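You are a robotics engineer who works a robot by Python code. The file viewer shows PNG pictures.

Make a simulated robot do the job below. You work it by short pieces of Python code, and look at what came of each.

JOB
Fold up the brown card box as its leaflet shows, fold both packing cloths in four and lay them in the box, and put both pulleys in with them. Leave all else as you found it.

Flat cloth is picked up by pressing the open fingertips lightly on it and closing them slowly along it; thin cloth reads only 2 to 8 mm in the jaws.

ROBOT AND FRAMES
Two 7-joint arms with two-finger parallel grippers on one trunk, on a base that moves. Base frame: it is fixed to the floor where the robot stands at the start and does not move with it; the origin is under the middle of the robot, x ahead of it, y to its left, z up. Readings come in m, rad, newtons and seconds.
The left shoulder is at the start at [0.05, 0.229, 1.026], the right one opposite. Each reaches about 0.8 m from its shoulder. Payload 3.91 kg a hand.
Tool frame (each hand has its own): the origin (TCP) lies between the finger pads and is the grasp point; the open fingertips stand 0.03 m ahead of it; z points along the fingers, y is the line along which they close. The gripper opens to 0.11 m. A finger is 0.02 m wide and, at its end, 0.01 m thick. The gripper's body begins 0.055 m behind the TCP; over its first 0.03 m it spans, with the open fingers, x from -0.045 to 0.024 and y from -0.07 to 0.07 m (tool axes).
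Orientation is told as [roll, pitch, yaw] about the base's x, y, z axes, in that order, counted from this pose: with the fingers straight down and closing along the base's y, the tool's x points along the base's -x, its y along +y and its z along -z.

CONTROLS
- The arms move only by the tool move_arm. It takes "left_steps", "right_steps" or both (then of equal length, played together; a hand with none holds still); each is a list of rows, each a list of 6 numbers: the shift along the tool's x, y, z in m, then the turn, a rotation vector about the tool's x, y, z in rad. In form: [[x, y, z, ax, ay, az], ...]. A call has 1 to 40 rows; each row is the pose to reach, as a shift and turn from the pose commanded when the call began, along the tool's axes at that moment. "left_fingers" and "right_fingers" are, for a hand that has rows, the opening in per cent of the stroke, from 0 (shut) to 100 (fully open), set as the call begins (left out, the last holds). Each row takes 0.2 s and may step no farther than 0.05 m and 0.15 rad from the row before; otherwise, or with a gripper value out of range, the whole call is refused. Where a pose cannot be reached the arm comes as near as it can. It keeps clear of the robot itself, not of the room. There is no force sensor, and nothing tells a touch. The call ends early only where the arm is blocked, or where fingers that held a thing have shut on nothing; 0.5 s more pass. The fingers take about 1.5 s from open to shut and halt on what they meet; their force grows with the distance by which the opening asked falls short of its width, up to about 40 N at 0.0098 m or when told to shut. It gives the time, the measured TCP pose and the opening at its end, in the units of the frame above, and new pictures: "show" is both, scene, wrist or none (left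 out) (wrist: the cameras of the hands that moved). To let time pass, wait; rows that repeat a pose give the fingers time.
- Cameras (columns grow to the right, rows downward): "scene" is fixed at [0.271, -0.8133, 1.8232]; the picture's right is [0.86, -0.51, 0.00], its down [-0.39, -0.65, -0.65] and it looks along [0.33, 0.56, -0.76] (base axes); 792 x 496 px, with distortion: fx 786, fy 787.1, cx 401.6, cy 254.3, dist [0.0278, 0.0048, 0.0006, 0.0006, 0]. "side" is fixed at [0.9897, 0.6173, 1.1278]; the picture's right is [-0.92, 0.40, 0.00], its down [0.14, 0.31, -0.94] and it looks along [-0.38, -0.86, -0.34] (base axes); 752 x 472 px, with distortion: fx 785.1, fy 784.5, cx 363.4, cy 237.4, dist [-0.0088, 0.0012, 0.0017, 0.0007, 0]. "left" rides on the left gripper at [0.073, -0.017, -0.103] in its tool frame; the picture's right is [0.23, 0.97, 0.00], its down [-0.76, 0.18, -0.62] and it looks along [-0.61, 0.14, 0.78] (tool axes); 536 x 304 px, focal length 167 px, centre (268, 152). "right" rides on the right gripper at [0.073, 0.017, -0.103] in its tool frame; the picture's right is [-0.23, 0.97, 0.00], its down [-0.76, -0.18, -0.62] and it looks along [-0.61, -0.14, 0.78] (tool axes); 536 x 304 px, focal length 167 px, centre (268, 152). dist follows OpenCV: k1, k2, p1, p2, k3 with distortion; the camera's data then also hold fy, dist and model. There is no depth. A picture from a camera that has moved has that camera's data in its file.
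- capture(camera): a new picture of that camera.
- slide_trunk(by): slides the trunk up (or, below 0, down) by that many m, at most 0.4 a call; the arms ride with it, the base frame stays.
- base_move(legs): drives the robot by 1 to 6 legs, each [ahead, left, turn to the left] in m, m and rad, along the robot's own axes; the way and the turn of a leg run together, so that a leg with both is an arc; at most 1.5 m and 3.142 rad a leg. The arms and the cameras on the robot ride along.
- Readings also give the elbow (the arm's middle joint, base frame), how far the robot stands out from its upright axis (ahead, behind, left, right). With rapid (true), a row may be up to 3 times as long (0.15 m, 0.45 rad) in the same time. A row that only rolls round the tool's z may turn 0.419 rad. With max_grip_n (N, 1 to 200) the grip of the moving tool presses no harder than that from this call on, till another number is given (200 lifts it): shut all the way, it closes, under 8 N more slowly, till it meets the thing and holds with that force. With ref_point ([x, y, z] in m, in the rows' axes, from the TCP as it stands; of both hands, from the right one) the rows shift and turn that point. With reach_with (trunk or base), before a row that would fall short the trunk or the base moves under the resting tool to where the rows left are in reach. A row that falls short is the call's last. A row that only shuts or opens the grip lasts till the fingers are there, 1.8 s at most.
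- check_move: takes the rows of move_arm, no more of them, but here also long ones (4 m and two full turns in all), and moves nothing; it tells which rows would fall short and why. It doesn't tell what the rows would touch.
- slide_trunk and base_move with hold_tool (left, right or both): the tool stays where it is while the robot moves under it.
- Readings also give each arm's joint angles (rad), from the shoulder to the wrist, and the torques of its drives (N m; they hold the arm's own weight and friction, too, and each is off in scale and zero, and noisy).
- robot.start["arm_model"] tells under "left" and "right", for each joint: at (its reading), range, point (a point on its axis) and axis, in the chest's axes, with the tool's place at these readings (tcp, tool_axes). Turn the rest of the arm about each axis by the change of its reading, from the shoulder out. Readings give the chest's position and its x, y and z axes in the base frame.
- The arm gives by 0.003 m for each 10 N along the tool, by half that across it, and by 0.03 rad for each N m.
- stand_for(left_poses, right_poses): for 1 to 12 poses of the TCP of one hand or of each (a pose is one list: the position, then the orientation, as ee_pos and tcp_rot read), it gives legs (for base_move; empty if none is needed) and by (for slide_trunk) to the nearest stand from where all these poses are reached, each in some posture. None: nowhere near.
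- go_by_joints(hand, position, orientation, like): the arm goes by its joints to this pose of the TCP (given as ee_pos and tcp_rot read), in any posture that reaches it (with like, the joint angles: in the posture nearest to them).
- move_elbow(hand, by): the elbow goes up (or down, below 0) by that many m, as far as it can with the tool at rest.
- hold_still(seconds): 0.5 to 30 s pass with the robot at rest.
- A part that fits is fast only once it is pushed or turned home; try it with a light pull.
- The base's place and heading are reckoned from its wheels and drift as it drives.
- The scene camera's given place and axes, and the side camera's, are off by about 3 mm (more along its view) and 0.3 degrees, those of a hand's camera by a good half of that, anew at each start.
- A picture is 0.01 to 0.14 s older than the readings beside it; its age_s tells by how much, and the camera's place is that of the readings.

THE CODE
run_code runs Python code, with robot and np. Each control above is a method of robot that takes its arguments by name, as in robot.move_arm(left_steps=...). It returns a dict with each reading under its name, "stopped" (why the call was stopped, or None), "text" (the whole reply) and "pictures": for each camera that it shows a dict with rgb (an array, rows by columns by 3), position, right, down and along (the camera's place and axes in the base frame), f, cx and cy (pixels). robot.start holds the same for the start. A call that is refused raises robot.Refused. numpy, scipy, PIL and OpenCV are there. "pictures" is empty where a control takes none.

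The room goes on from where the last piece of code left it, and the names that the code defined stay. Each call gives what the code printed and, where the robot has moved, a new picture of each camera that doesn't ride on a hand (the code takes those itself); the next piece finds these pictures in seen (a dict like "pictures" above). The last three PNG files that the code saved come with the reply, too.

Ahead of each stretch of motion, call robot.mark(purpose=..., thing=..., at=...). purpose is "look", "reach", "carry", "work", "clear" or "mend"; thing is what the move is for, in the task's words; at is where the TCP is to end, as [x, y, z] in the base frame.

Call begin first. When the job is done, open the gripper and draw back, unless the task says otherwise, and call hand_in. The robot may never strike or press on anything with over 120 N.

Request:
begin()

```text
The code runs in /workdir/runs/start0.
t: 0.0
left_ee_pos: [0.5172, 0.1563, 0.9109]
left_tcp_rot: [0.007, 0.002, 0.0]
left_gripper_width: 0.1099
left_joint angles: [1.716, 0.567, -1.552, 1.471, 1.681, -1.686, 0.911]
left_joint torques: [13.29, 0.19, 5.9, -0.18, 0.08, -0.03, -0.04]
left_elbow: [0.319, 0.3789, 1.066]
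right_ee_pos: [0.347, -0.2272, 0.9664]
right_tcp_rot: [-0.002, 0.002, -0.002]
right_gripper_width: 0.1099
right_joint angles: [2.101, 1.038, -1.707, 2.154, -1.168, 1.695, -2.019]
right_joint torques: [9.58, -2.33, 3.5, -2.25, -0.02, 0.02, -0.06]
right_elbow: [0.202, -0.4859, 1.1119]
trunk travel left (down, up): [-0.246, 0.257]
robot x, y, heading: [-0.0033, -0.0002, 0.004]
stands out: [0.56, 0.3, 0.44, 0.55]
chest position: [0.0001, 0.0, 1.0263]
chest axes: [[1.0, 0.0, 0.0], [0.0, 1.0, 0.0], [0.0, 0.0, 1.0]]
at 0 s; pictures: scene, side
```

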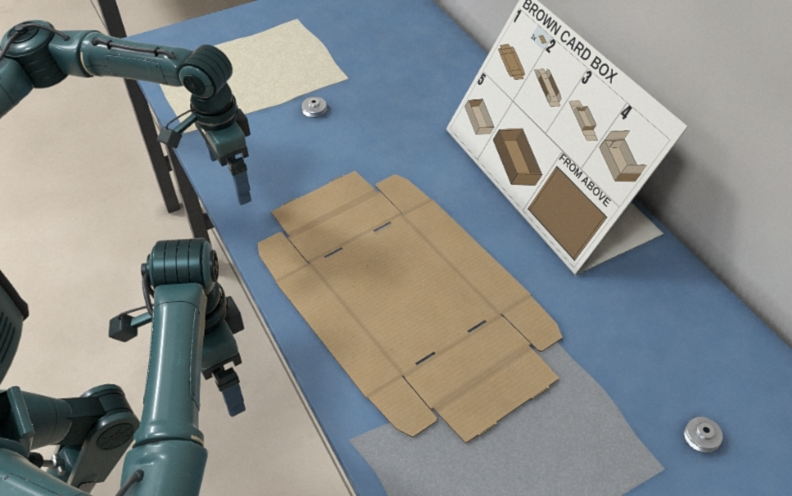

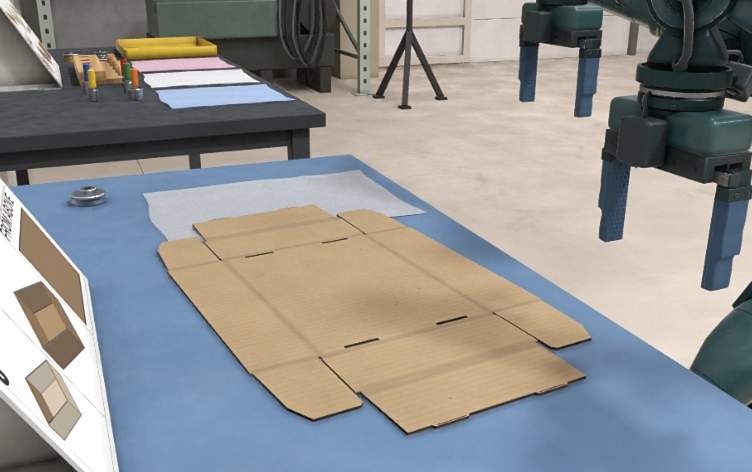

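```python
import numpy as np, cv2
from PIL import Image
print(robot.start.keys())
print(robot.start['arm_model'])
P={}
for c in ['scene','side','left','right']:
    r=robot.capture(camera=c)
    P[c]=r['pictures'][c]
    print(c,{k:v for k,v in P[c].items() if k!='rgb'})
P0=dict(P)
def save(a,n,s=1,crop=None):
    if crop is not None: a=a[crop[1]:crop[3],crop[0]:crop[2]]
    if s!=1: a=cv2.resize(a,None,fx=s,fy=s,interpolation=cv2.INTER_CUBIC)
    Image.fromarray(np.ascontiguousarray(a).astype(np.uint8)).save(n)
save(P['scene']['rgb'],'leaf.png',4,(440,0,700,280))
save(P['left']['rgb'],'l.png',2)
save(P['right']['rgb'],'r.png',2)
```

```text
dict_keys(['stopped', 'text', 't', 'left_ee_pos', 'left_tcp_rot', 'left_gripper_width', 'left_joint angles', 'left_joint torques', 'left_elbow', 'right_ee_pos', 'right_tcp_rot', 'right_gripper_width', 'right_joint angles', 'right_joint torques', 'right_elbow', 'trunk travel left (down, up)', 'robot x, y, heading', 'stands out', 'chest position', 'chest axes', 'pictures', 'arm_model'])
{'left': {'at': [1.71601, 0.56653, -1.55125, 1.47114, 1.68075, -1.68634, 0.91193], 'range': [[-1.15192, 2.96706], [-0.40143, 2.56563], [-2.56563, 2.56563], [0.03491, 2.51327], [-2.86234, 2.86234], [-2.00713, 2.00713], [-3.00197, 3.00197]], 'point': [[0.05, 0.1646, 0.0], [0.05, 0.229, 0.0], [0.1276, 0.2789, 0.0114], [0.3194, 0.3785, 0.0398], [0.3934, 0.3154, 0.0525], [0.5175, 0.1551, 0.0747], [0.5174, 0.1555, 0.0197]], 'axis': [[0.0, -1.0, 0.0], [-0.1448, 0.0, 0.9895], [-0.8349, -0.5368, -0.1221], [0.1551, -0.0165, -0.9878], [-0.6086, 0.786, -0.1087], [-0.7905, -0.6124, -0.0028], [0.0019, -0.0069, 1.0]], 'slides': [False, False, False, False, False, False, False], 'tcp': [0.5171, 0.1564, -0.1153], 'tool_axes': [[-1.0, -0.0003, 0.0019], [-0.0002, 1.0, 0.0069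], [-0.0019, 0.0069, -1.0]]}, 'right': {'at': [2.10103, 1.03934, -1.70711, 2.15391, -1.16832, 1.69489, -2.01952], 'range': [[-1.15192, 2.96706], [-0.40143, 2.56563], [-2.56563, 2.56563], [0.03491, 2.51327], [-2.86234, 2.86234], [-2.00713, 2.00713], [-3.00197, 3.00197]], 'point': [[0.05, -0.1646, 0.0], [0.05, -0.229, 0.0], [0.0907, -0.3092, 0.0238], [0.2017, -0.4862, 0.0857], [0.2593, -0.4093, 0.1052], [0.3473, -0.2269, 0.13], [0.3472, -0.227, 0.075]], 'axis': [[0.0, -1.0, 0.0], [0.5057, 0.0, -0.8627], [0.4372, -0.8621, 0.2563], [-0.3999, 0.0689, 0.914], [0.4317, 0.8938, 0.1216], [-0.9006, 0.4347, 0.0018], [-0.0026, -0.0012, -1.0]], 'slides': [False, False, False, False, False, False, False], 'tcp': [0.3468, -0.2272, -0.06], 'tool_axes': [[-1.0, 0.001, 0.0026], [0.001, 1.0, -0.0012], [-0.0026, -0.0012, -1.0]]}}
scene {'position': array([ 0.271 , -0.8133,  1.8232]), 'right': array([ 0.8581, -0.5135,  0.    ]), 'down': array([-0.3909, -0.6531, -0.6486]), 'along': array([ 0.3331,  0.5565, -0.7612]), 'f': 786.0, 'cx': 401.6, 'cy': 254.3, 'fy': 787.1, 'dist': array([0.0278, 0.0048, 0.0006, 0.0006, 0.    ]), 'model': 'radial', 'age_s': 0.048}
side {'position': array([0.9897, 0.6173, 1.1278]), 'right': array([-0.9161,  0.4009,  0.    ]), 'down': array([ 0.1356,  0.3098, -0.9411]), 'along': array([-0.3773, -0.8622, -0.3381]), 'f': 785.1, 'cx': 363.4, 'cy': 237.4, 'fy': 784.5, 'dist': array([-0.0088,  0.0012,  0.0017,  0.0007,  0.    ]), 'model': 'radial', 'age_s': 0.031}
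left {'position': array([0.4445, 0.1374, 1.0156]), 'right': array([-0.2273,  0.9738,  0.0074]), 'down': array([0.7633, 0.1734, 0.6223]), 'along': array([ 0.6047,  0.1471, -0.7828]), 'f': 166.7, 'cx': 268.0, 'cy': 152.0, 'age_s': 0.04}
right {'position': array([ 0.2749, -0.2105,  1.0698]), 'right': array([ 0.2285,  0.9735, -0.0023]), 'down': array([ 0.7635, -0.1777,  0.6209]), 'along': array([ 0.6041, -0.1436, -0.7839]), 'f': 166.7, 'cx': 268.0, 'cy': 152.0, 'age_s': 0.054}
at 0 s; pictures: leaf.png, l.png, r.png
```

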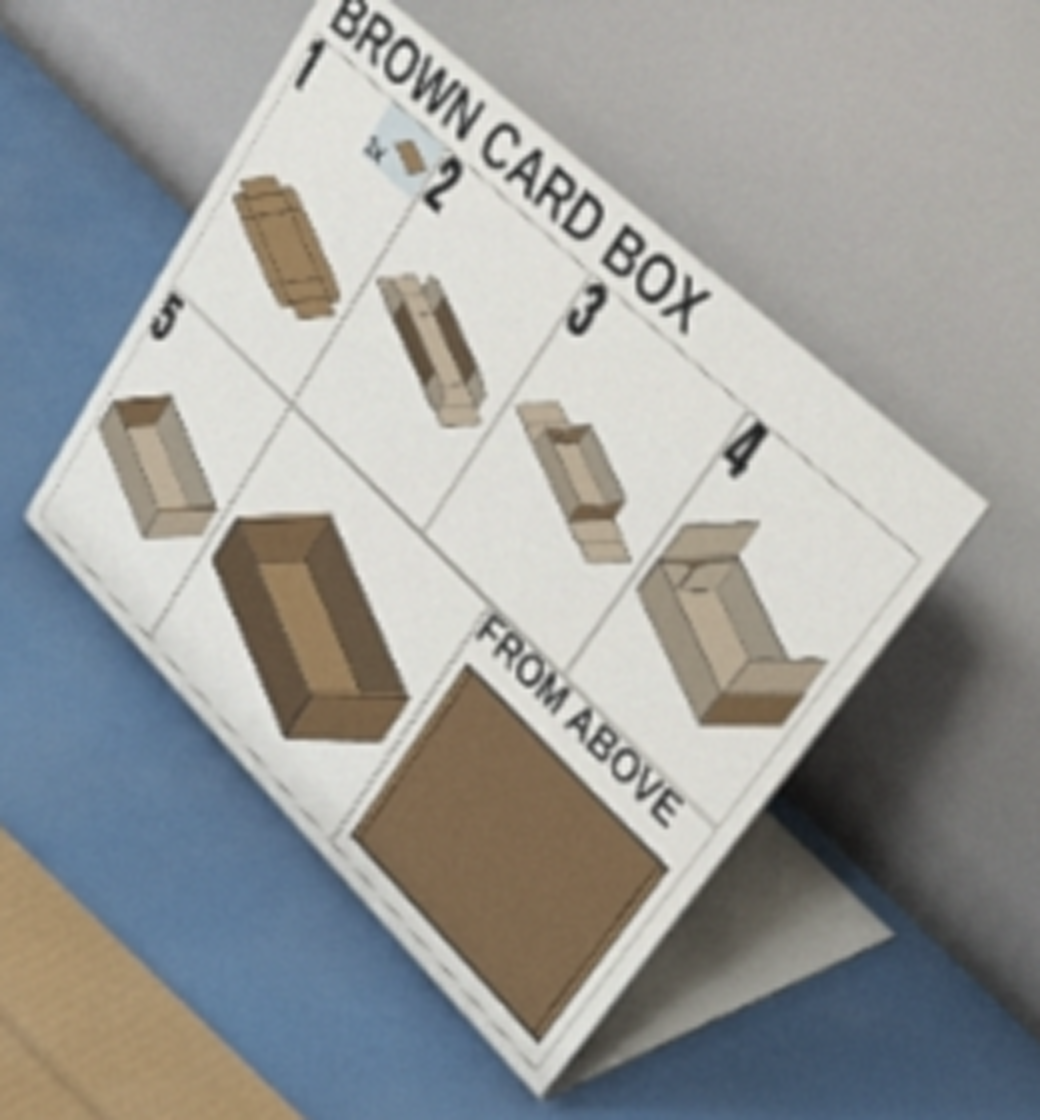

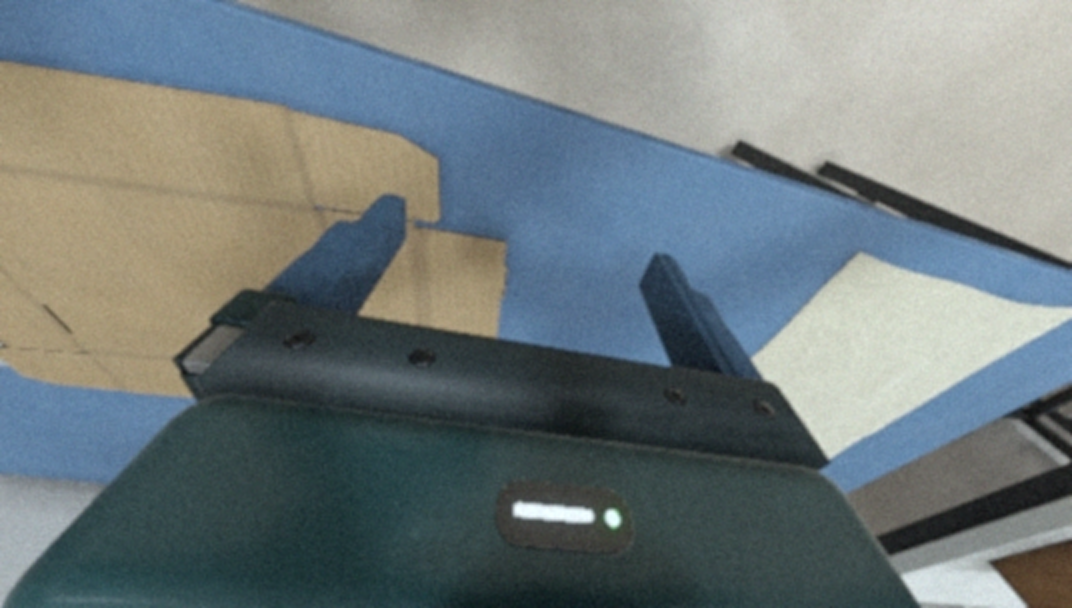

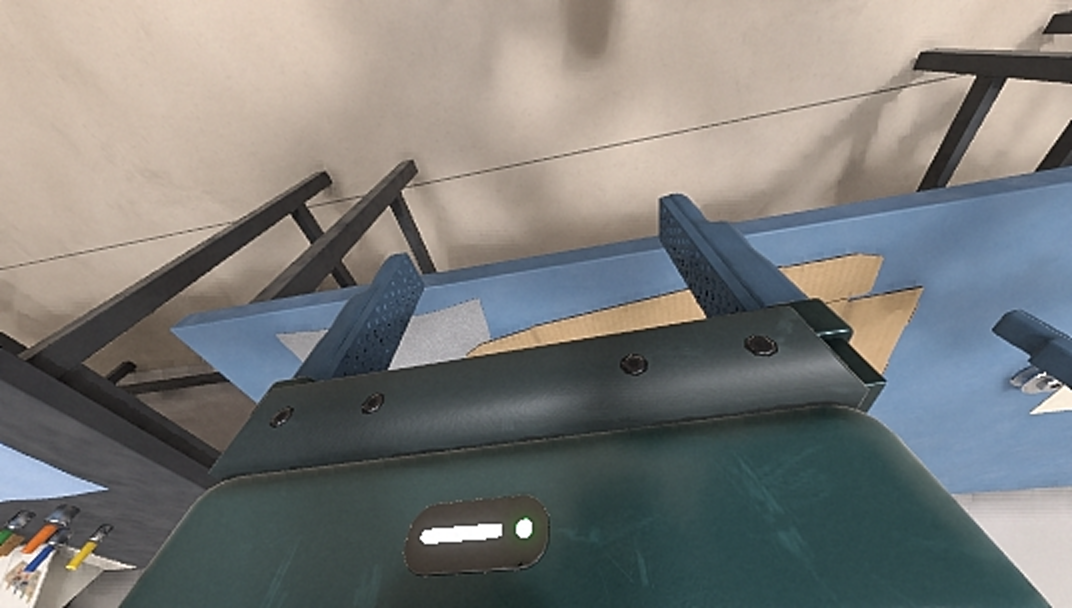

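```python
def ray(p,uv):
    fx=p['f'];fy=p.get('fy',fx)
    K=np.array([[fx,0,p['cx']],[0,fy,p['cy']],[0,0,1]])
    d=p.get('dist',np.zeros(5))
    n=cv2.undistortPoints(np.array([[uv]],float),K,np.array(d,float))[0,0]
    v=n[0]*np.array(p['right'])+n[1]*np.array(p['down'])+np.array(p['along'])
    return np.array(p['position']),v/np.linalg.norm(v)
def onz(p,uv,z):
    o,v=ray(p,uv); return o+v*(z-o[2])/v[2]
def proj(p,X):
    X=np.atleast_2d(np.array(X,float))
    R=np.array([p['right'],p['down'],p['along']])
    c=(X-p['position'])@R.T
    fx=p['f'];fy=p.get('fy',fx)
    K=np.array([[fx,0,p['cx']],[0,fy,p['cy']],[0,0,1]])
    uv,_=cv2.projectPoints(c,np.zeros(3),np.zeros(3),K,np.array(p.get('dist',np.zeros(5)),float))
    return uv[:,0,:]
def tri(*obs):
    A=np.zeros((3,3));b=np.zeros(3);rs=[]
    for p,uv in obs:
        o,v=ray(p,uv);M=np.eye(3)-np.outer(v,v);A+=M;b+=M@o;rs.append((o,M))
    X=np.linalg.solve(A,b)
    return X,[float(np.linalg.norm(M@(X-o))) for o,M in rs]
def zoom(p,n,crop,s,grid=20,pts=None):
    a=p['rgb'] if isinstance(p,dict) else p
    a=cv2.resize(np.ascontiguousarray(a[crop[1]:crop[3],crop[0]:crop[2]]),None,fx=s,fy=s,interpolation=cv2.INTER_CUBIC)
    if grid:
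      for u in range((crop[0]//grid+1)*grid,crop[2],grid):
        x=int((u-crop[0]+.5)*s); cv2.line(a,(x,0),(x,8),(255,0,0),1); cv2.putText(a,str(u),(x-12,20),0,0.38,(255,0,0),1)
      for v in range((crop[1]//grid+1)*grid,crop[3],grid):
        y=int((v-crop[1]+.5)*s); cv2.line(a,(0,y),(8,y),(255,0,0),1); cv2.putText(a,str(v),(10,y+4),0,0.38,(255,0,0),1)
    if pts is not None:
        for q in proj(p,pts):
            cv2.circle(a,(int((q[0]-crop[0]+.5)*s),int((q[1]-crop[1]+.5)*s)),2,(255,0,0),-1)
    Image.fromarray(a).save(n)
def avg(c,n=6):
    ps=[robot.capture(camera=c)['pictures'][c] for i in range(n)]
    p=dict(ps[-1]); p['rgb']=np.mean([q['rgb'] for q in ps],0).round().astype(np.uint8); return p
S=avg('scene');D=avg('side')
S0,D0=S,D
zoom(S,'a.png',(240,150,590,460),4)
zoom(D,'b.png',(140,190,610,450),3)
```

```text
at 0 s; pictures: a.png, b.png
```

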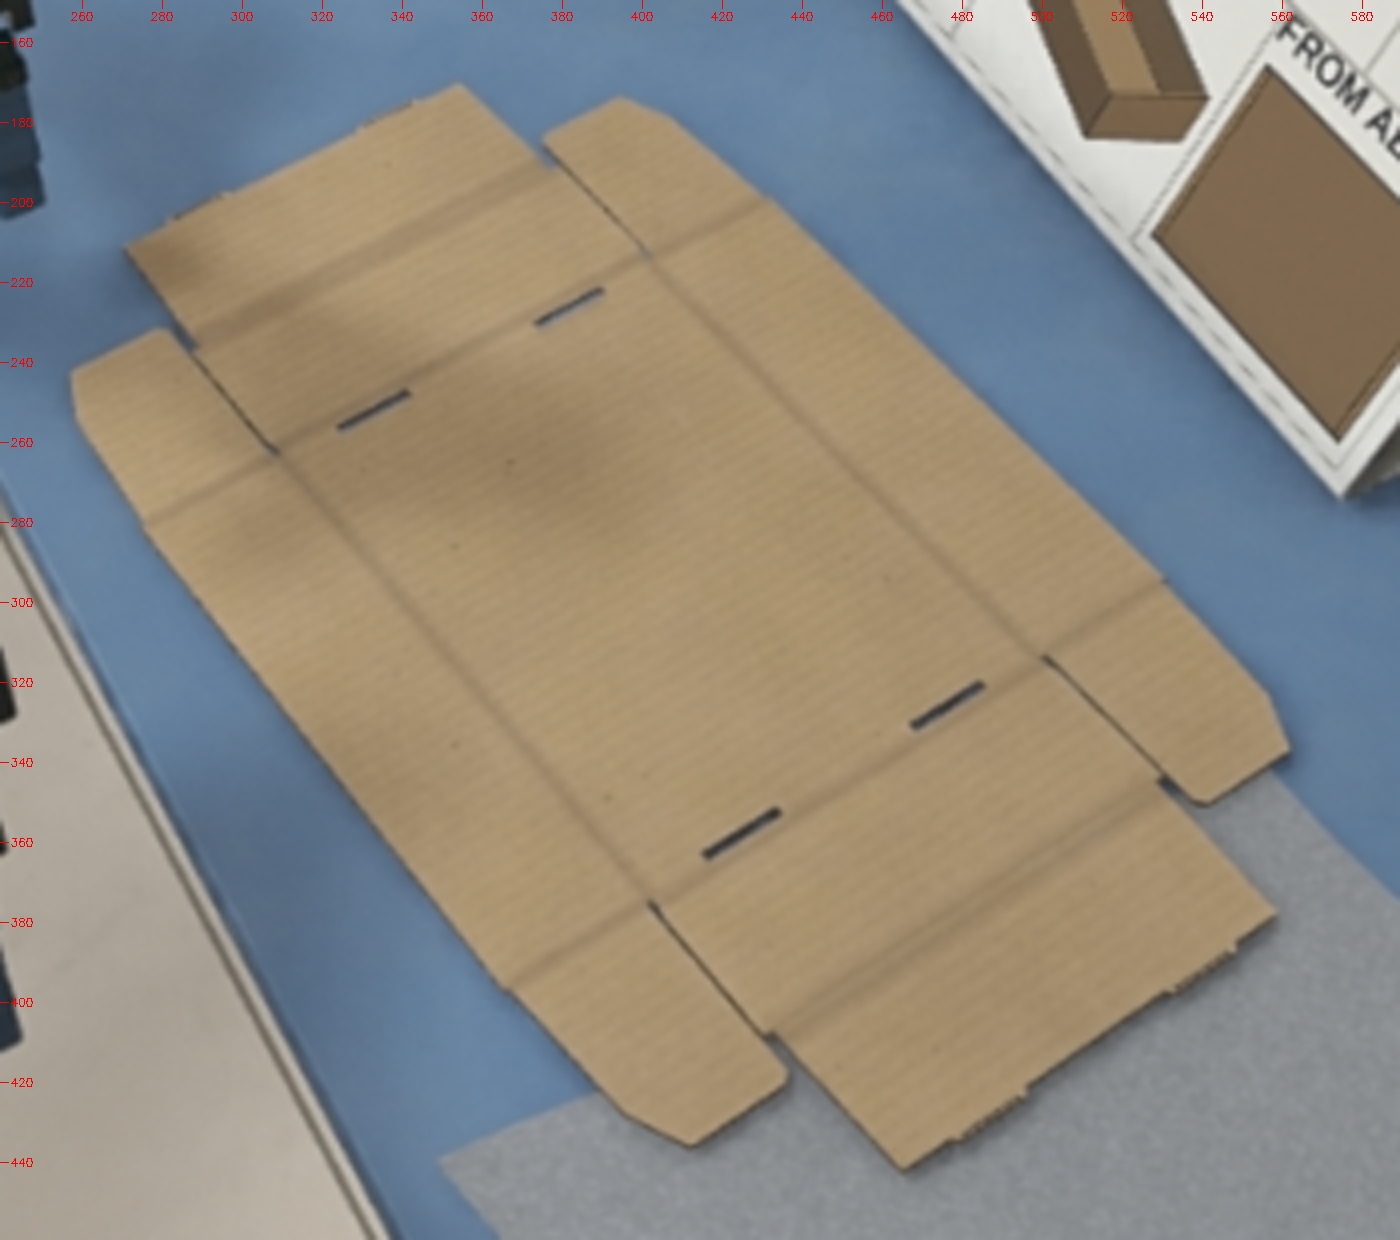

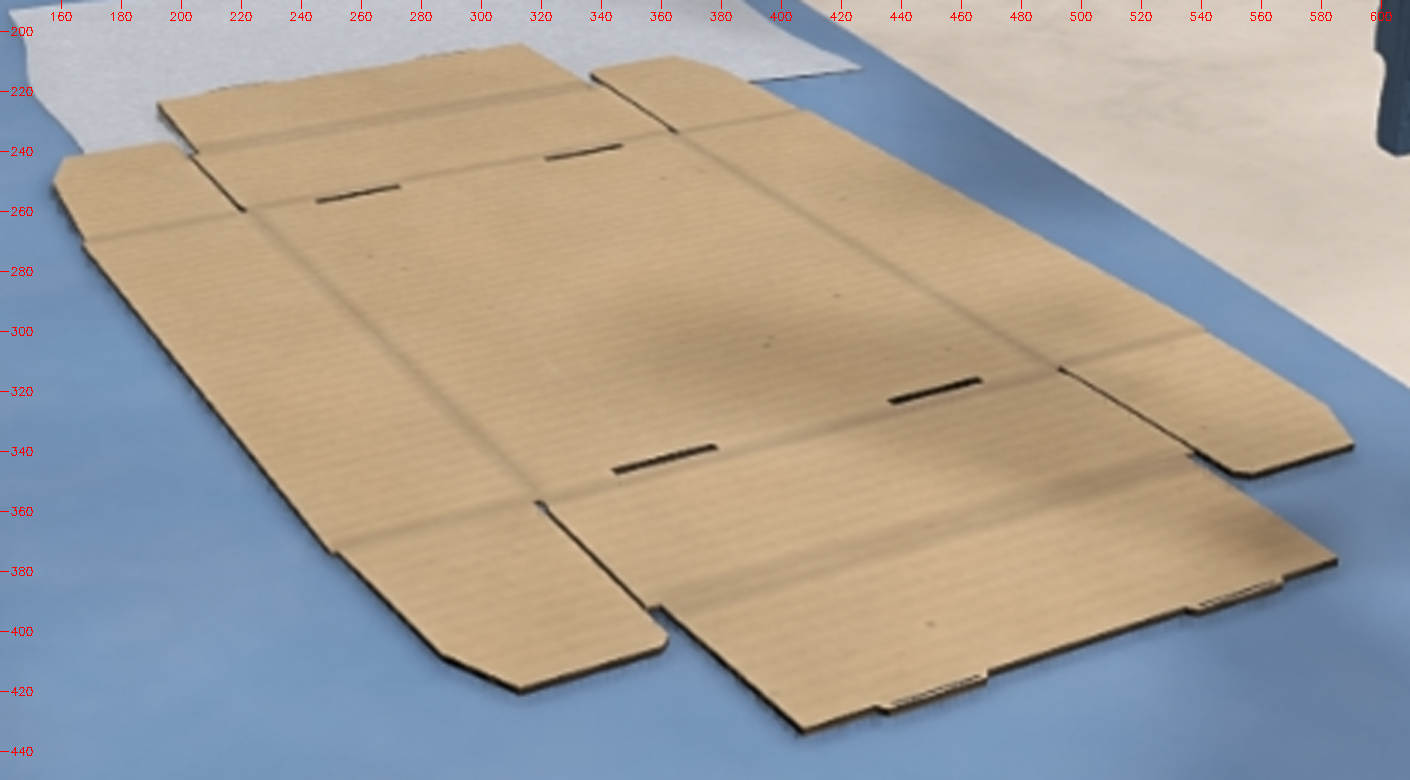

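```python
def uz(xy,crop,s): return (crop[0]+(xy[0]+.5)/s-.5, crop[1]+(xy[1]+.5)/s-.5)
cs=(240,150);cd=(140,190)
prs={'L inner near':((124,248),(1337,559)),'L inner far':((459,84),(803,729)),
'R inner near':((903,1168),(522,44)),'R inner far':((1276,912),(157,104)),
'floor LN':((277,455),(1058,369)),'floor LF':((650,256),(538,501)),'floor RN':((651,903),(679,132)),'floor RF':((1044,656),(245,211)),
'slotLN':((374,411),(936,391)),'slotLF':((569,306),(665,459)),'slotRN':((742,834),(584,152)),'slotRF':((947,706),(358,194)),
'earLN':((71,373),(1353,444)),'earLF':((620,97),(520,687)),'earRN':((692,1145),(679,56)),'earRF':((1290,748),(65,157))}
for k,(a,b) in prs.items():
    X,e=tri((S,uz(a,cs,4)),(D,uz(b,cd,3))); print(k,X.round(4),np.round(e,4))
```

```text
L inner near [0.5743 0.1502 0.7883] [0.0027 0.0027]
L inner far [0.7548 0.1668 0.7894] [0.0015 0.0015]
R inner near [ 0.6207 -0.4064  0.7887] [0.0004 0.0004]
R inner far [ 0.8014 -0.3906  0.7881] [0.0011 0.0011]
floor LN [0.5787 0.0076 0.787 ] [0.0014 0.0014]
floor LF [0.7744 0.0258 0.7881] [0. 0.]
floor RN [ 0.6004 -0.2646  0.7867] [0.0003 0.0003]
floor RF [ 0.7967 -0.247   0.7872] [0.0008 0.0008]
slotLN [0.6258 0.0076 0.7878] [0.0015 0.0015]
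slotLF [0.7283 0.0174 0.7886] [0.0009 0.0009]
slotRN [ 0.6473 -0.2564  0.7869] [0.0003 0.0003]
slotRF [ 0.7496 -0.2472  0.787 ] [0.0001 0.0001]
earLN [0.5229 0.0936 0.788 ] [0.0028 0.0028]
earLF [0.8147 0.1203 0.7896] [0.0002 0.0002]
earRN [ 0.5596 -0.3595  0.7886] [0.0013 0.0013]
earRF [ 0.8523 -0.3346  0.7892] [0.0014 0.0014]
at 0 s; pictures: none, as the robot has not moved
```

```python
def plan(p,z,xr=(0.4,1.15),yr=(-0.85,0.85),res=0.001,n=None,grid=0.05):
    xs=np.arange(xr[1],xr[0],-res);ys=np.arange(yr[1],yr[0],-res)
    Y,X=np.meshgrid(ys,xs)
    Pw=np.stack([X,Y,np.full_like(X,z)],-1).reshape(-1,3)
    R=np.array([p['right'],p['down'],p['along']]);c=(Pw-p['position'])@R.T
    x=c[:,0]/c[:,2];y=c[:,1]/c[:,2];k=p.get('dist',np.zeros(5));r2=x*x+y*y
    f=1+k[0]*r2+k[1]*r2*r2
    xd=x*f+2*k[2]*x*y+k[3]*(r2+2*x*x);yd=y*f+k[2]*(r2+2*y*y)+2*k[3]*x*y
    u=(xd*p['f']+p['cx']);v=(yd*p.get('fy',p['f'])+p['cy'])
    u[c[:,2]<0.01]=-10
    im=cv2.remap(p['rgb'],u.reshape(X.shape).astype(np.float32),v.reshape(X.shape).astype(np.float32),cv2.INTER_CUBIC)
    if grid:
        ov=im.copy()
        for gx in np.arange(np.ceil(xr[0]/grid)*grid,xr[1],grid):
            r=int(round((xr[1]-gx)/res));cv2.line(ov,(0,r),(im.shape[1],r),(255,255,0),1)
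        for gy in np.arange(np.ceil(yr[0]/grid)*grid,yr[1],grid):
            cc=int(round((yr[1]-gy)/res));cv2.line(ov,(cc,0),(cc,im.shape[0]),(255,255,0),1)
        im=cv2.addWeighted(ov,.25,im,.75,0)
        for gx in np.arange(np.ceil(xr[0]/grid)*grid,xr[1],grid):
            r=int(round((xr[1]-gx)/res));cv2.putText(im,'%.2f'%gx,(2,r-2),0,.4,(255,0,0),1)
        for gy in np.arange(np.ceil(yr[0]/grid)*grid,yr[1],grid):
            cc=int(round((yr[1]-gy)/res));cv2.putText(im,'%.2f'%gy,(cc-15,12),0,.4,(255,0,0),1)
    if n: Image.fromarray(im).save(n)
    return im
plan(S,0.786,n='a.png');plan(D,0.786,n='b.png');plan(S,0.788,(0.48,0.9),(-0.46,0.22),0.0005,n='c.png');
```

```text
at 0 s; pictures: a.png, b.png, c.png
```

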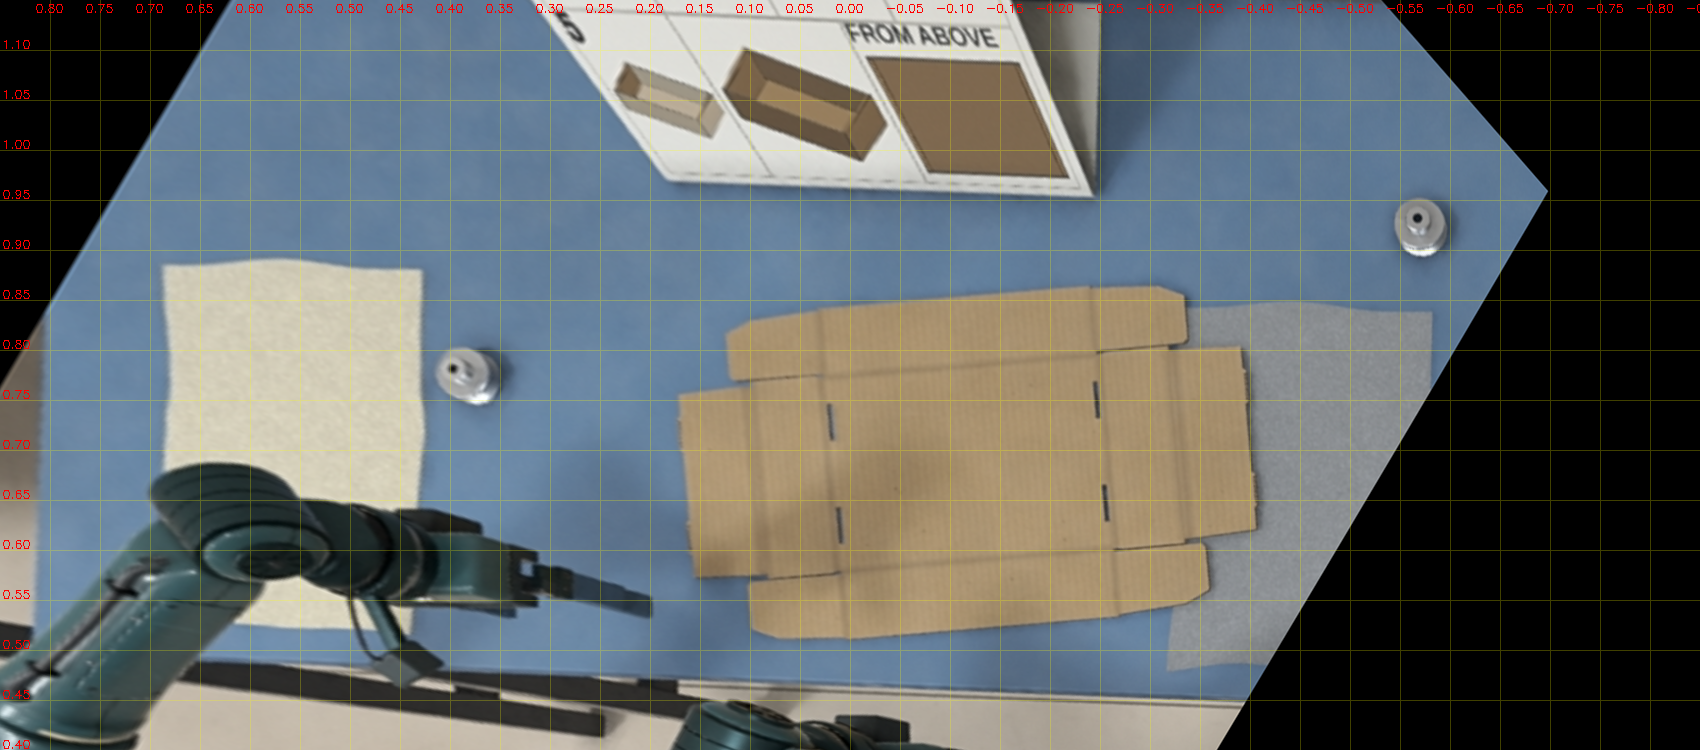

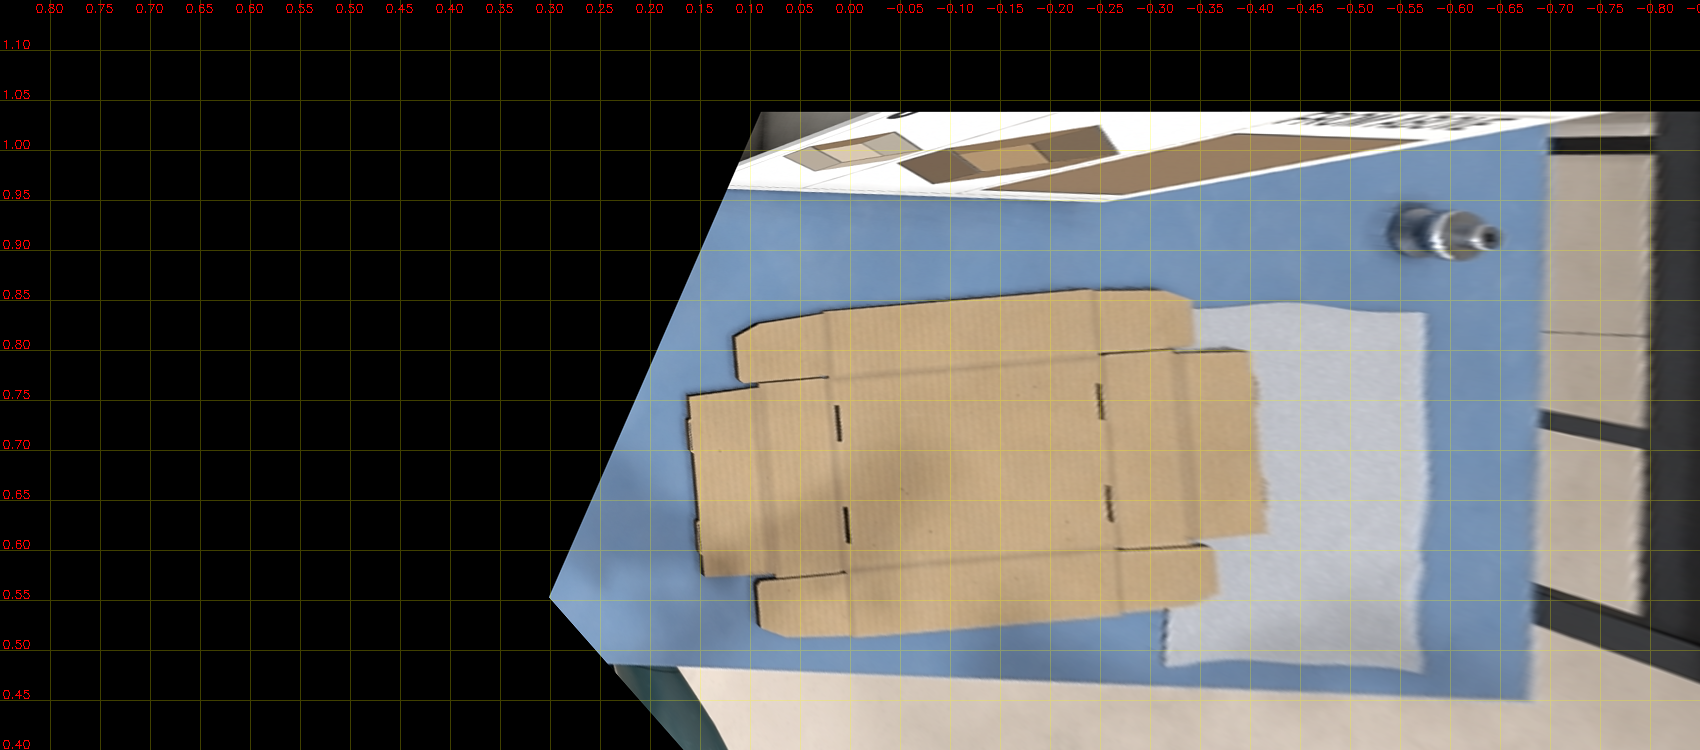

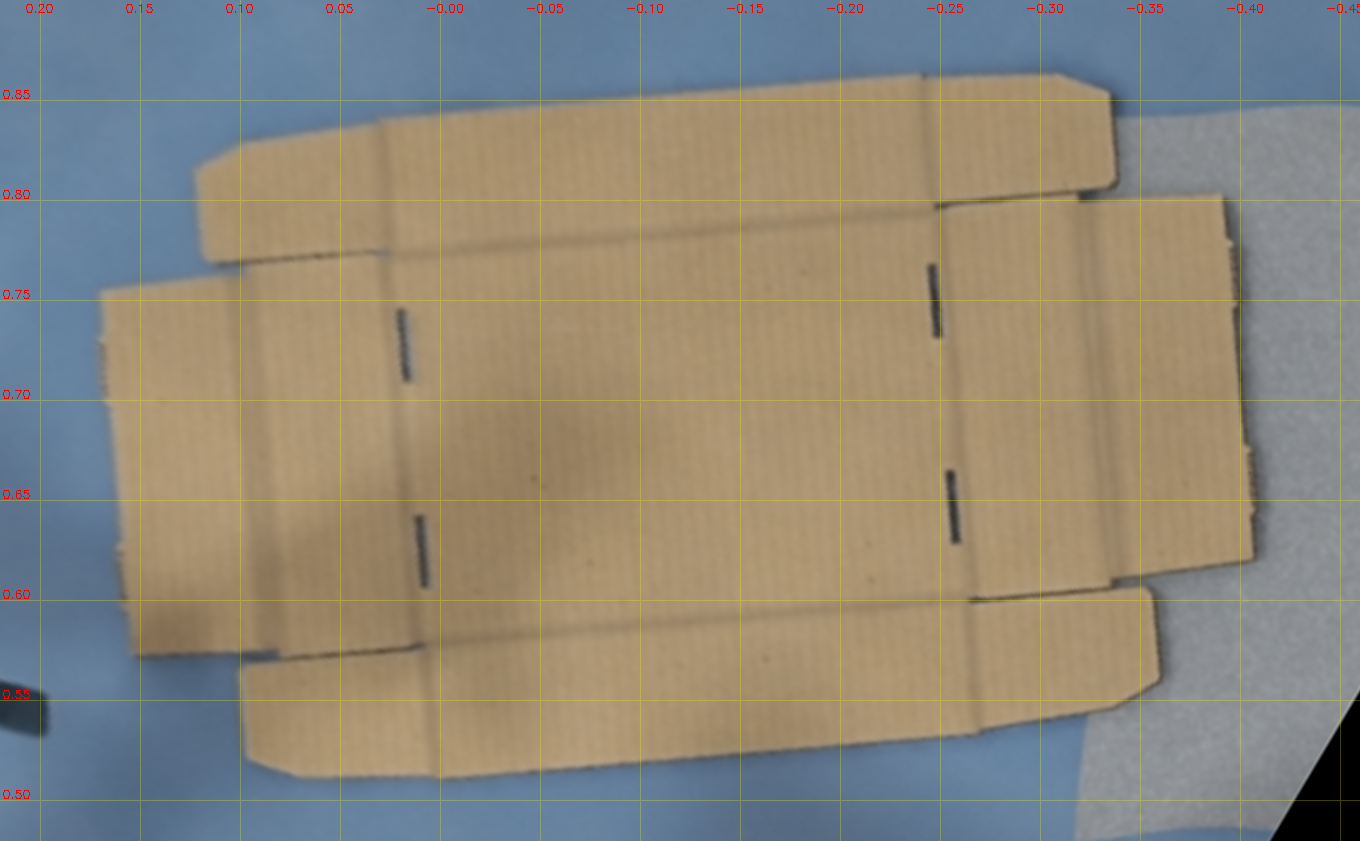

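```python
zoom(S,'a.png',(0,230,300,496),4)
zoom(D,'b.png',(230,290,610,450),4)
zoom(D,'c.png',(520,0,752,472),3)
for uv in [(140,425),(120,390),(105,435),(30,310),(10,275)]:
    o,v=ray(S,uv)
    print(uv,[(o+v*(y-o[1])/v[1]).round(3) for y in (-0.1,0,0.1)])
for uv in [(692,368),(710,330),(735,305)]:
    o,v=ray(D,uv)
    print(uv,[(o+v*(y-o[1])/v[1]).round(3) for y in (-0.1,0,0.1)])
```

```text
(140, 425) [array([ 0.228, -0.1  ,  0.726]), array([0.221, 0.   , 0.572]), array([0.215, 0.1  , 0.418])]
(120, 390) [array([ 0.225, -0.1  ,  0.832]), array([0.219, 0.   , 0.693]), array([0.213, 0.1  , 0.554])]
(105, 435) [array([ 0.178, -0.1  ,  0.743]), array([0.165, 0.   , 0.591]), array([0.152, 0.1  , 0.44 ])]
(30, 310) [array([ 0.178, -0.1  ,  1.058]), array([0.165, 0.   , 0.951]), array([0.152, 0.1  , 0.843])]
(10, 275) [array([ 0.179, -0.1  ,  1.124]), array([0.167, 0.   , 1.026]), array([0.154, 0.1  , 0.928])]
(692, 368) [array([ 0.166, -0.1  ,  0.576]), array([0.281, 0.   , 0.653]), array([0.396, 0.1  , 0.73 ])]
(710, 330) [array([ 0.143, -0.1  ,  0.631]), array([0.261, 0.   , 0.701]), array([0.379, 0.1  , 0.77 ])]
(735, 305) [array([ 0.102, -0.1  ,  0.662]), array([0.225, 0.   , 0.727]), array([0.349, 0.1  , 0.792])]
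at 0 s; pictures: a.png, b.png, c.png
```

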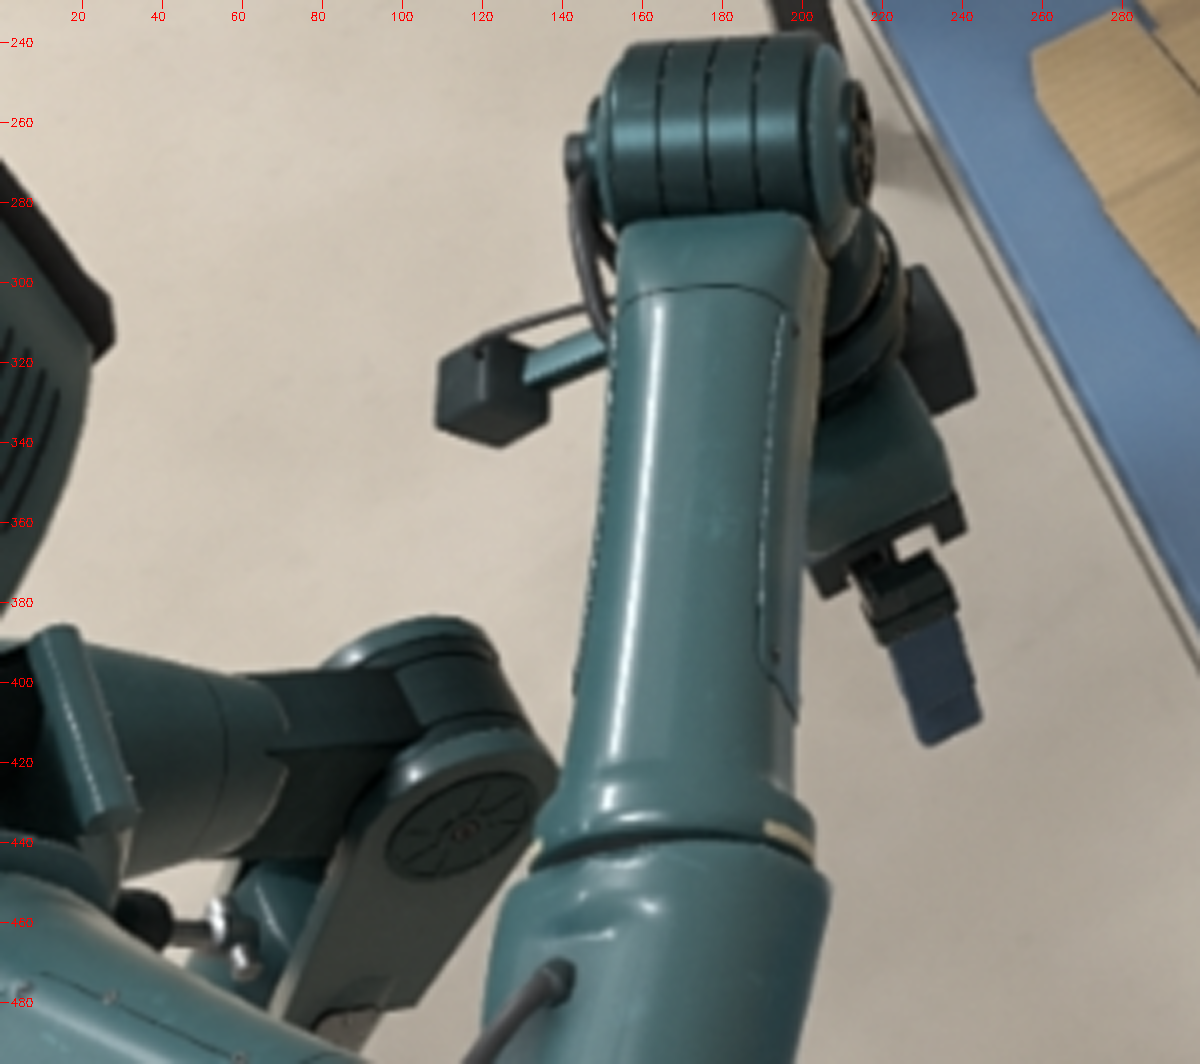

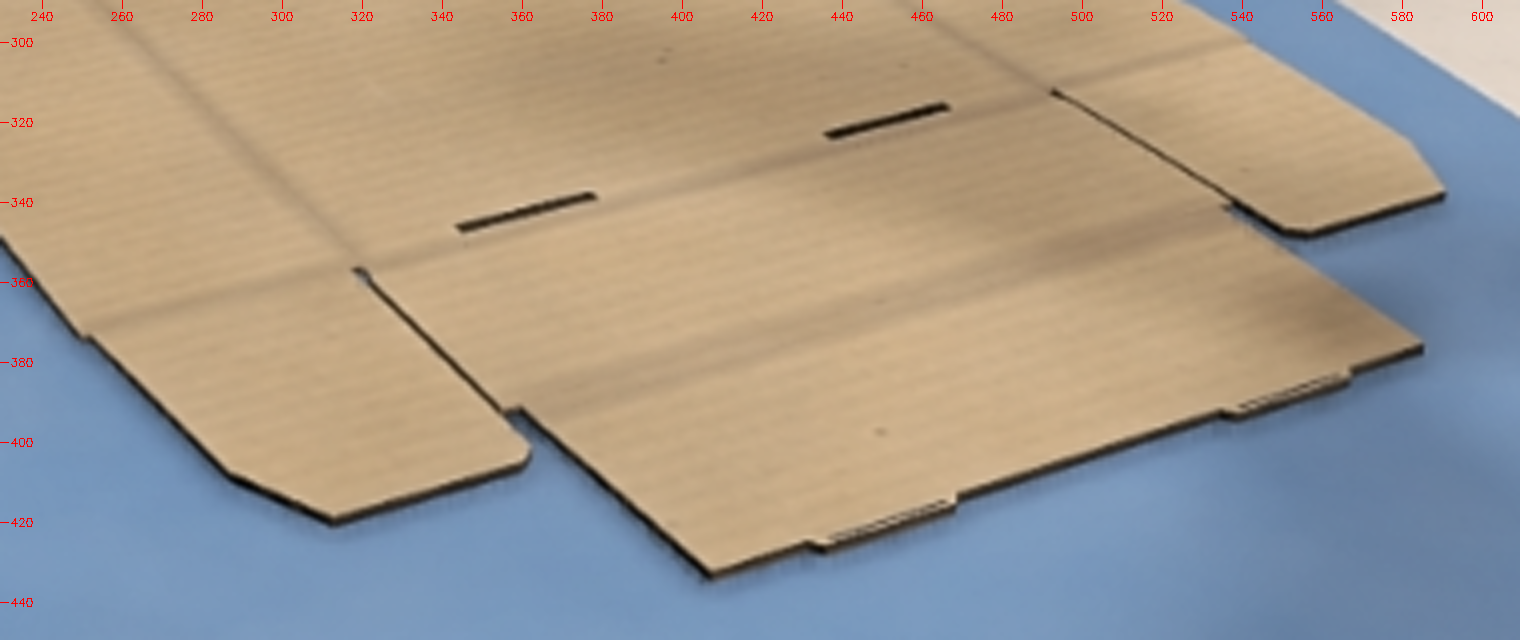

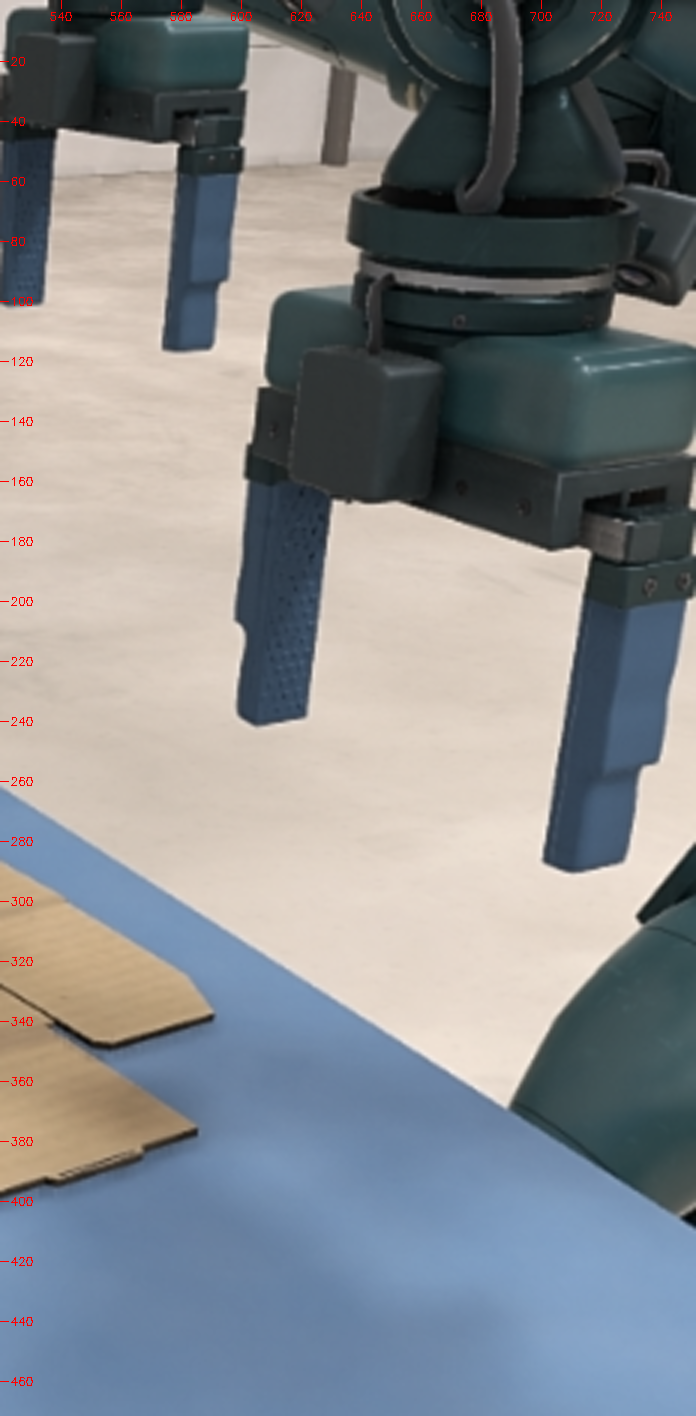

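```python
from scipy.spatial.transform import Rotation as Rot, Slerp
from scipy.optimize import least_squares
R0=np.diag([-1.,1,-1])
def rpy2R(r): return Rot.from_euler('xyz',r).as_matrix()@R0
def R2rpy(R): return Rot.from_matrix(R@R0.T).as_euler('xyz')
def rv(v): return Rot.from_rotvec(np.array(v,float)).as_matrix()
last=robot.capture(camera='side')
def pose(h,r=None):
    r=r or last
    return np.array(r[h+'_ee_pos']),rpy2R(r[h+'_tcp_rot'])
def tips(h,r=None):
    r=r or last
    p,R=pose(h,r);w=r[h+'_gripper_width']/2
    return np.array([p+R@np.array([x,s*(w+t),0.03]) for s in(-1,1) for t in(0,.01) for x in(-.01,.01)])
zoom(D,'a.png',(580,180,752,310),8,10,np.vstack([tips('left'),tips('right')]))
zoom(D,'b.png',(505,60,625,130),8,10,tips('right'))
zoom(S,'c.png',(200,150,280,430),5,10,np.vstack([tips('left'),tips('right')]))
print(last['text'])
```

```text
Traceback (most recent call last):
  File "code6", line 16, in <module>
    zoom(D,'a.png',(580,180,752,310),8,10,np.vstack([tips('left'),tips('right')]))
                                                     ~~~~^^^^^^^^
  File "code6", line 14, in tips
    p,R=pose(h,r);w=r[h+'_gripper_width']/2
        ~~~~^^^^^
  File "code6", line 11, in pose
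    return np.array(r[h+'_ee_pos']),rpy2R(r[h+'_tcp_rot'])
                    ~^^^^^^^^^^^^^
KeyError: 'left_ee_pos'
at 0 s; pictures: none, as the robot has not moved
```

```python
print(last.keys(),last['text'])
last=robot.start
zoom(D,'a.png',(580,180,752,310),8,10,np.vstack([tips('left'),tips('right')]))
zoom(D,'b.png',(505,60,625,130),8,10,tips('right'))
zoom(S,'c.png',(200,150,280,430),5,10,np.vstack([tips('left'),tips('right')]))
```

```text
dict_keys(['stopped', 'text', 'taken', 'pictures']) taken
at 0 s; pictures: a.png, b.png, c.png
```

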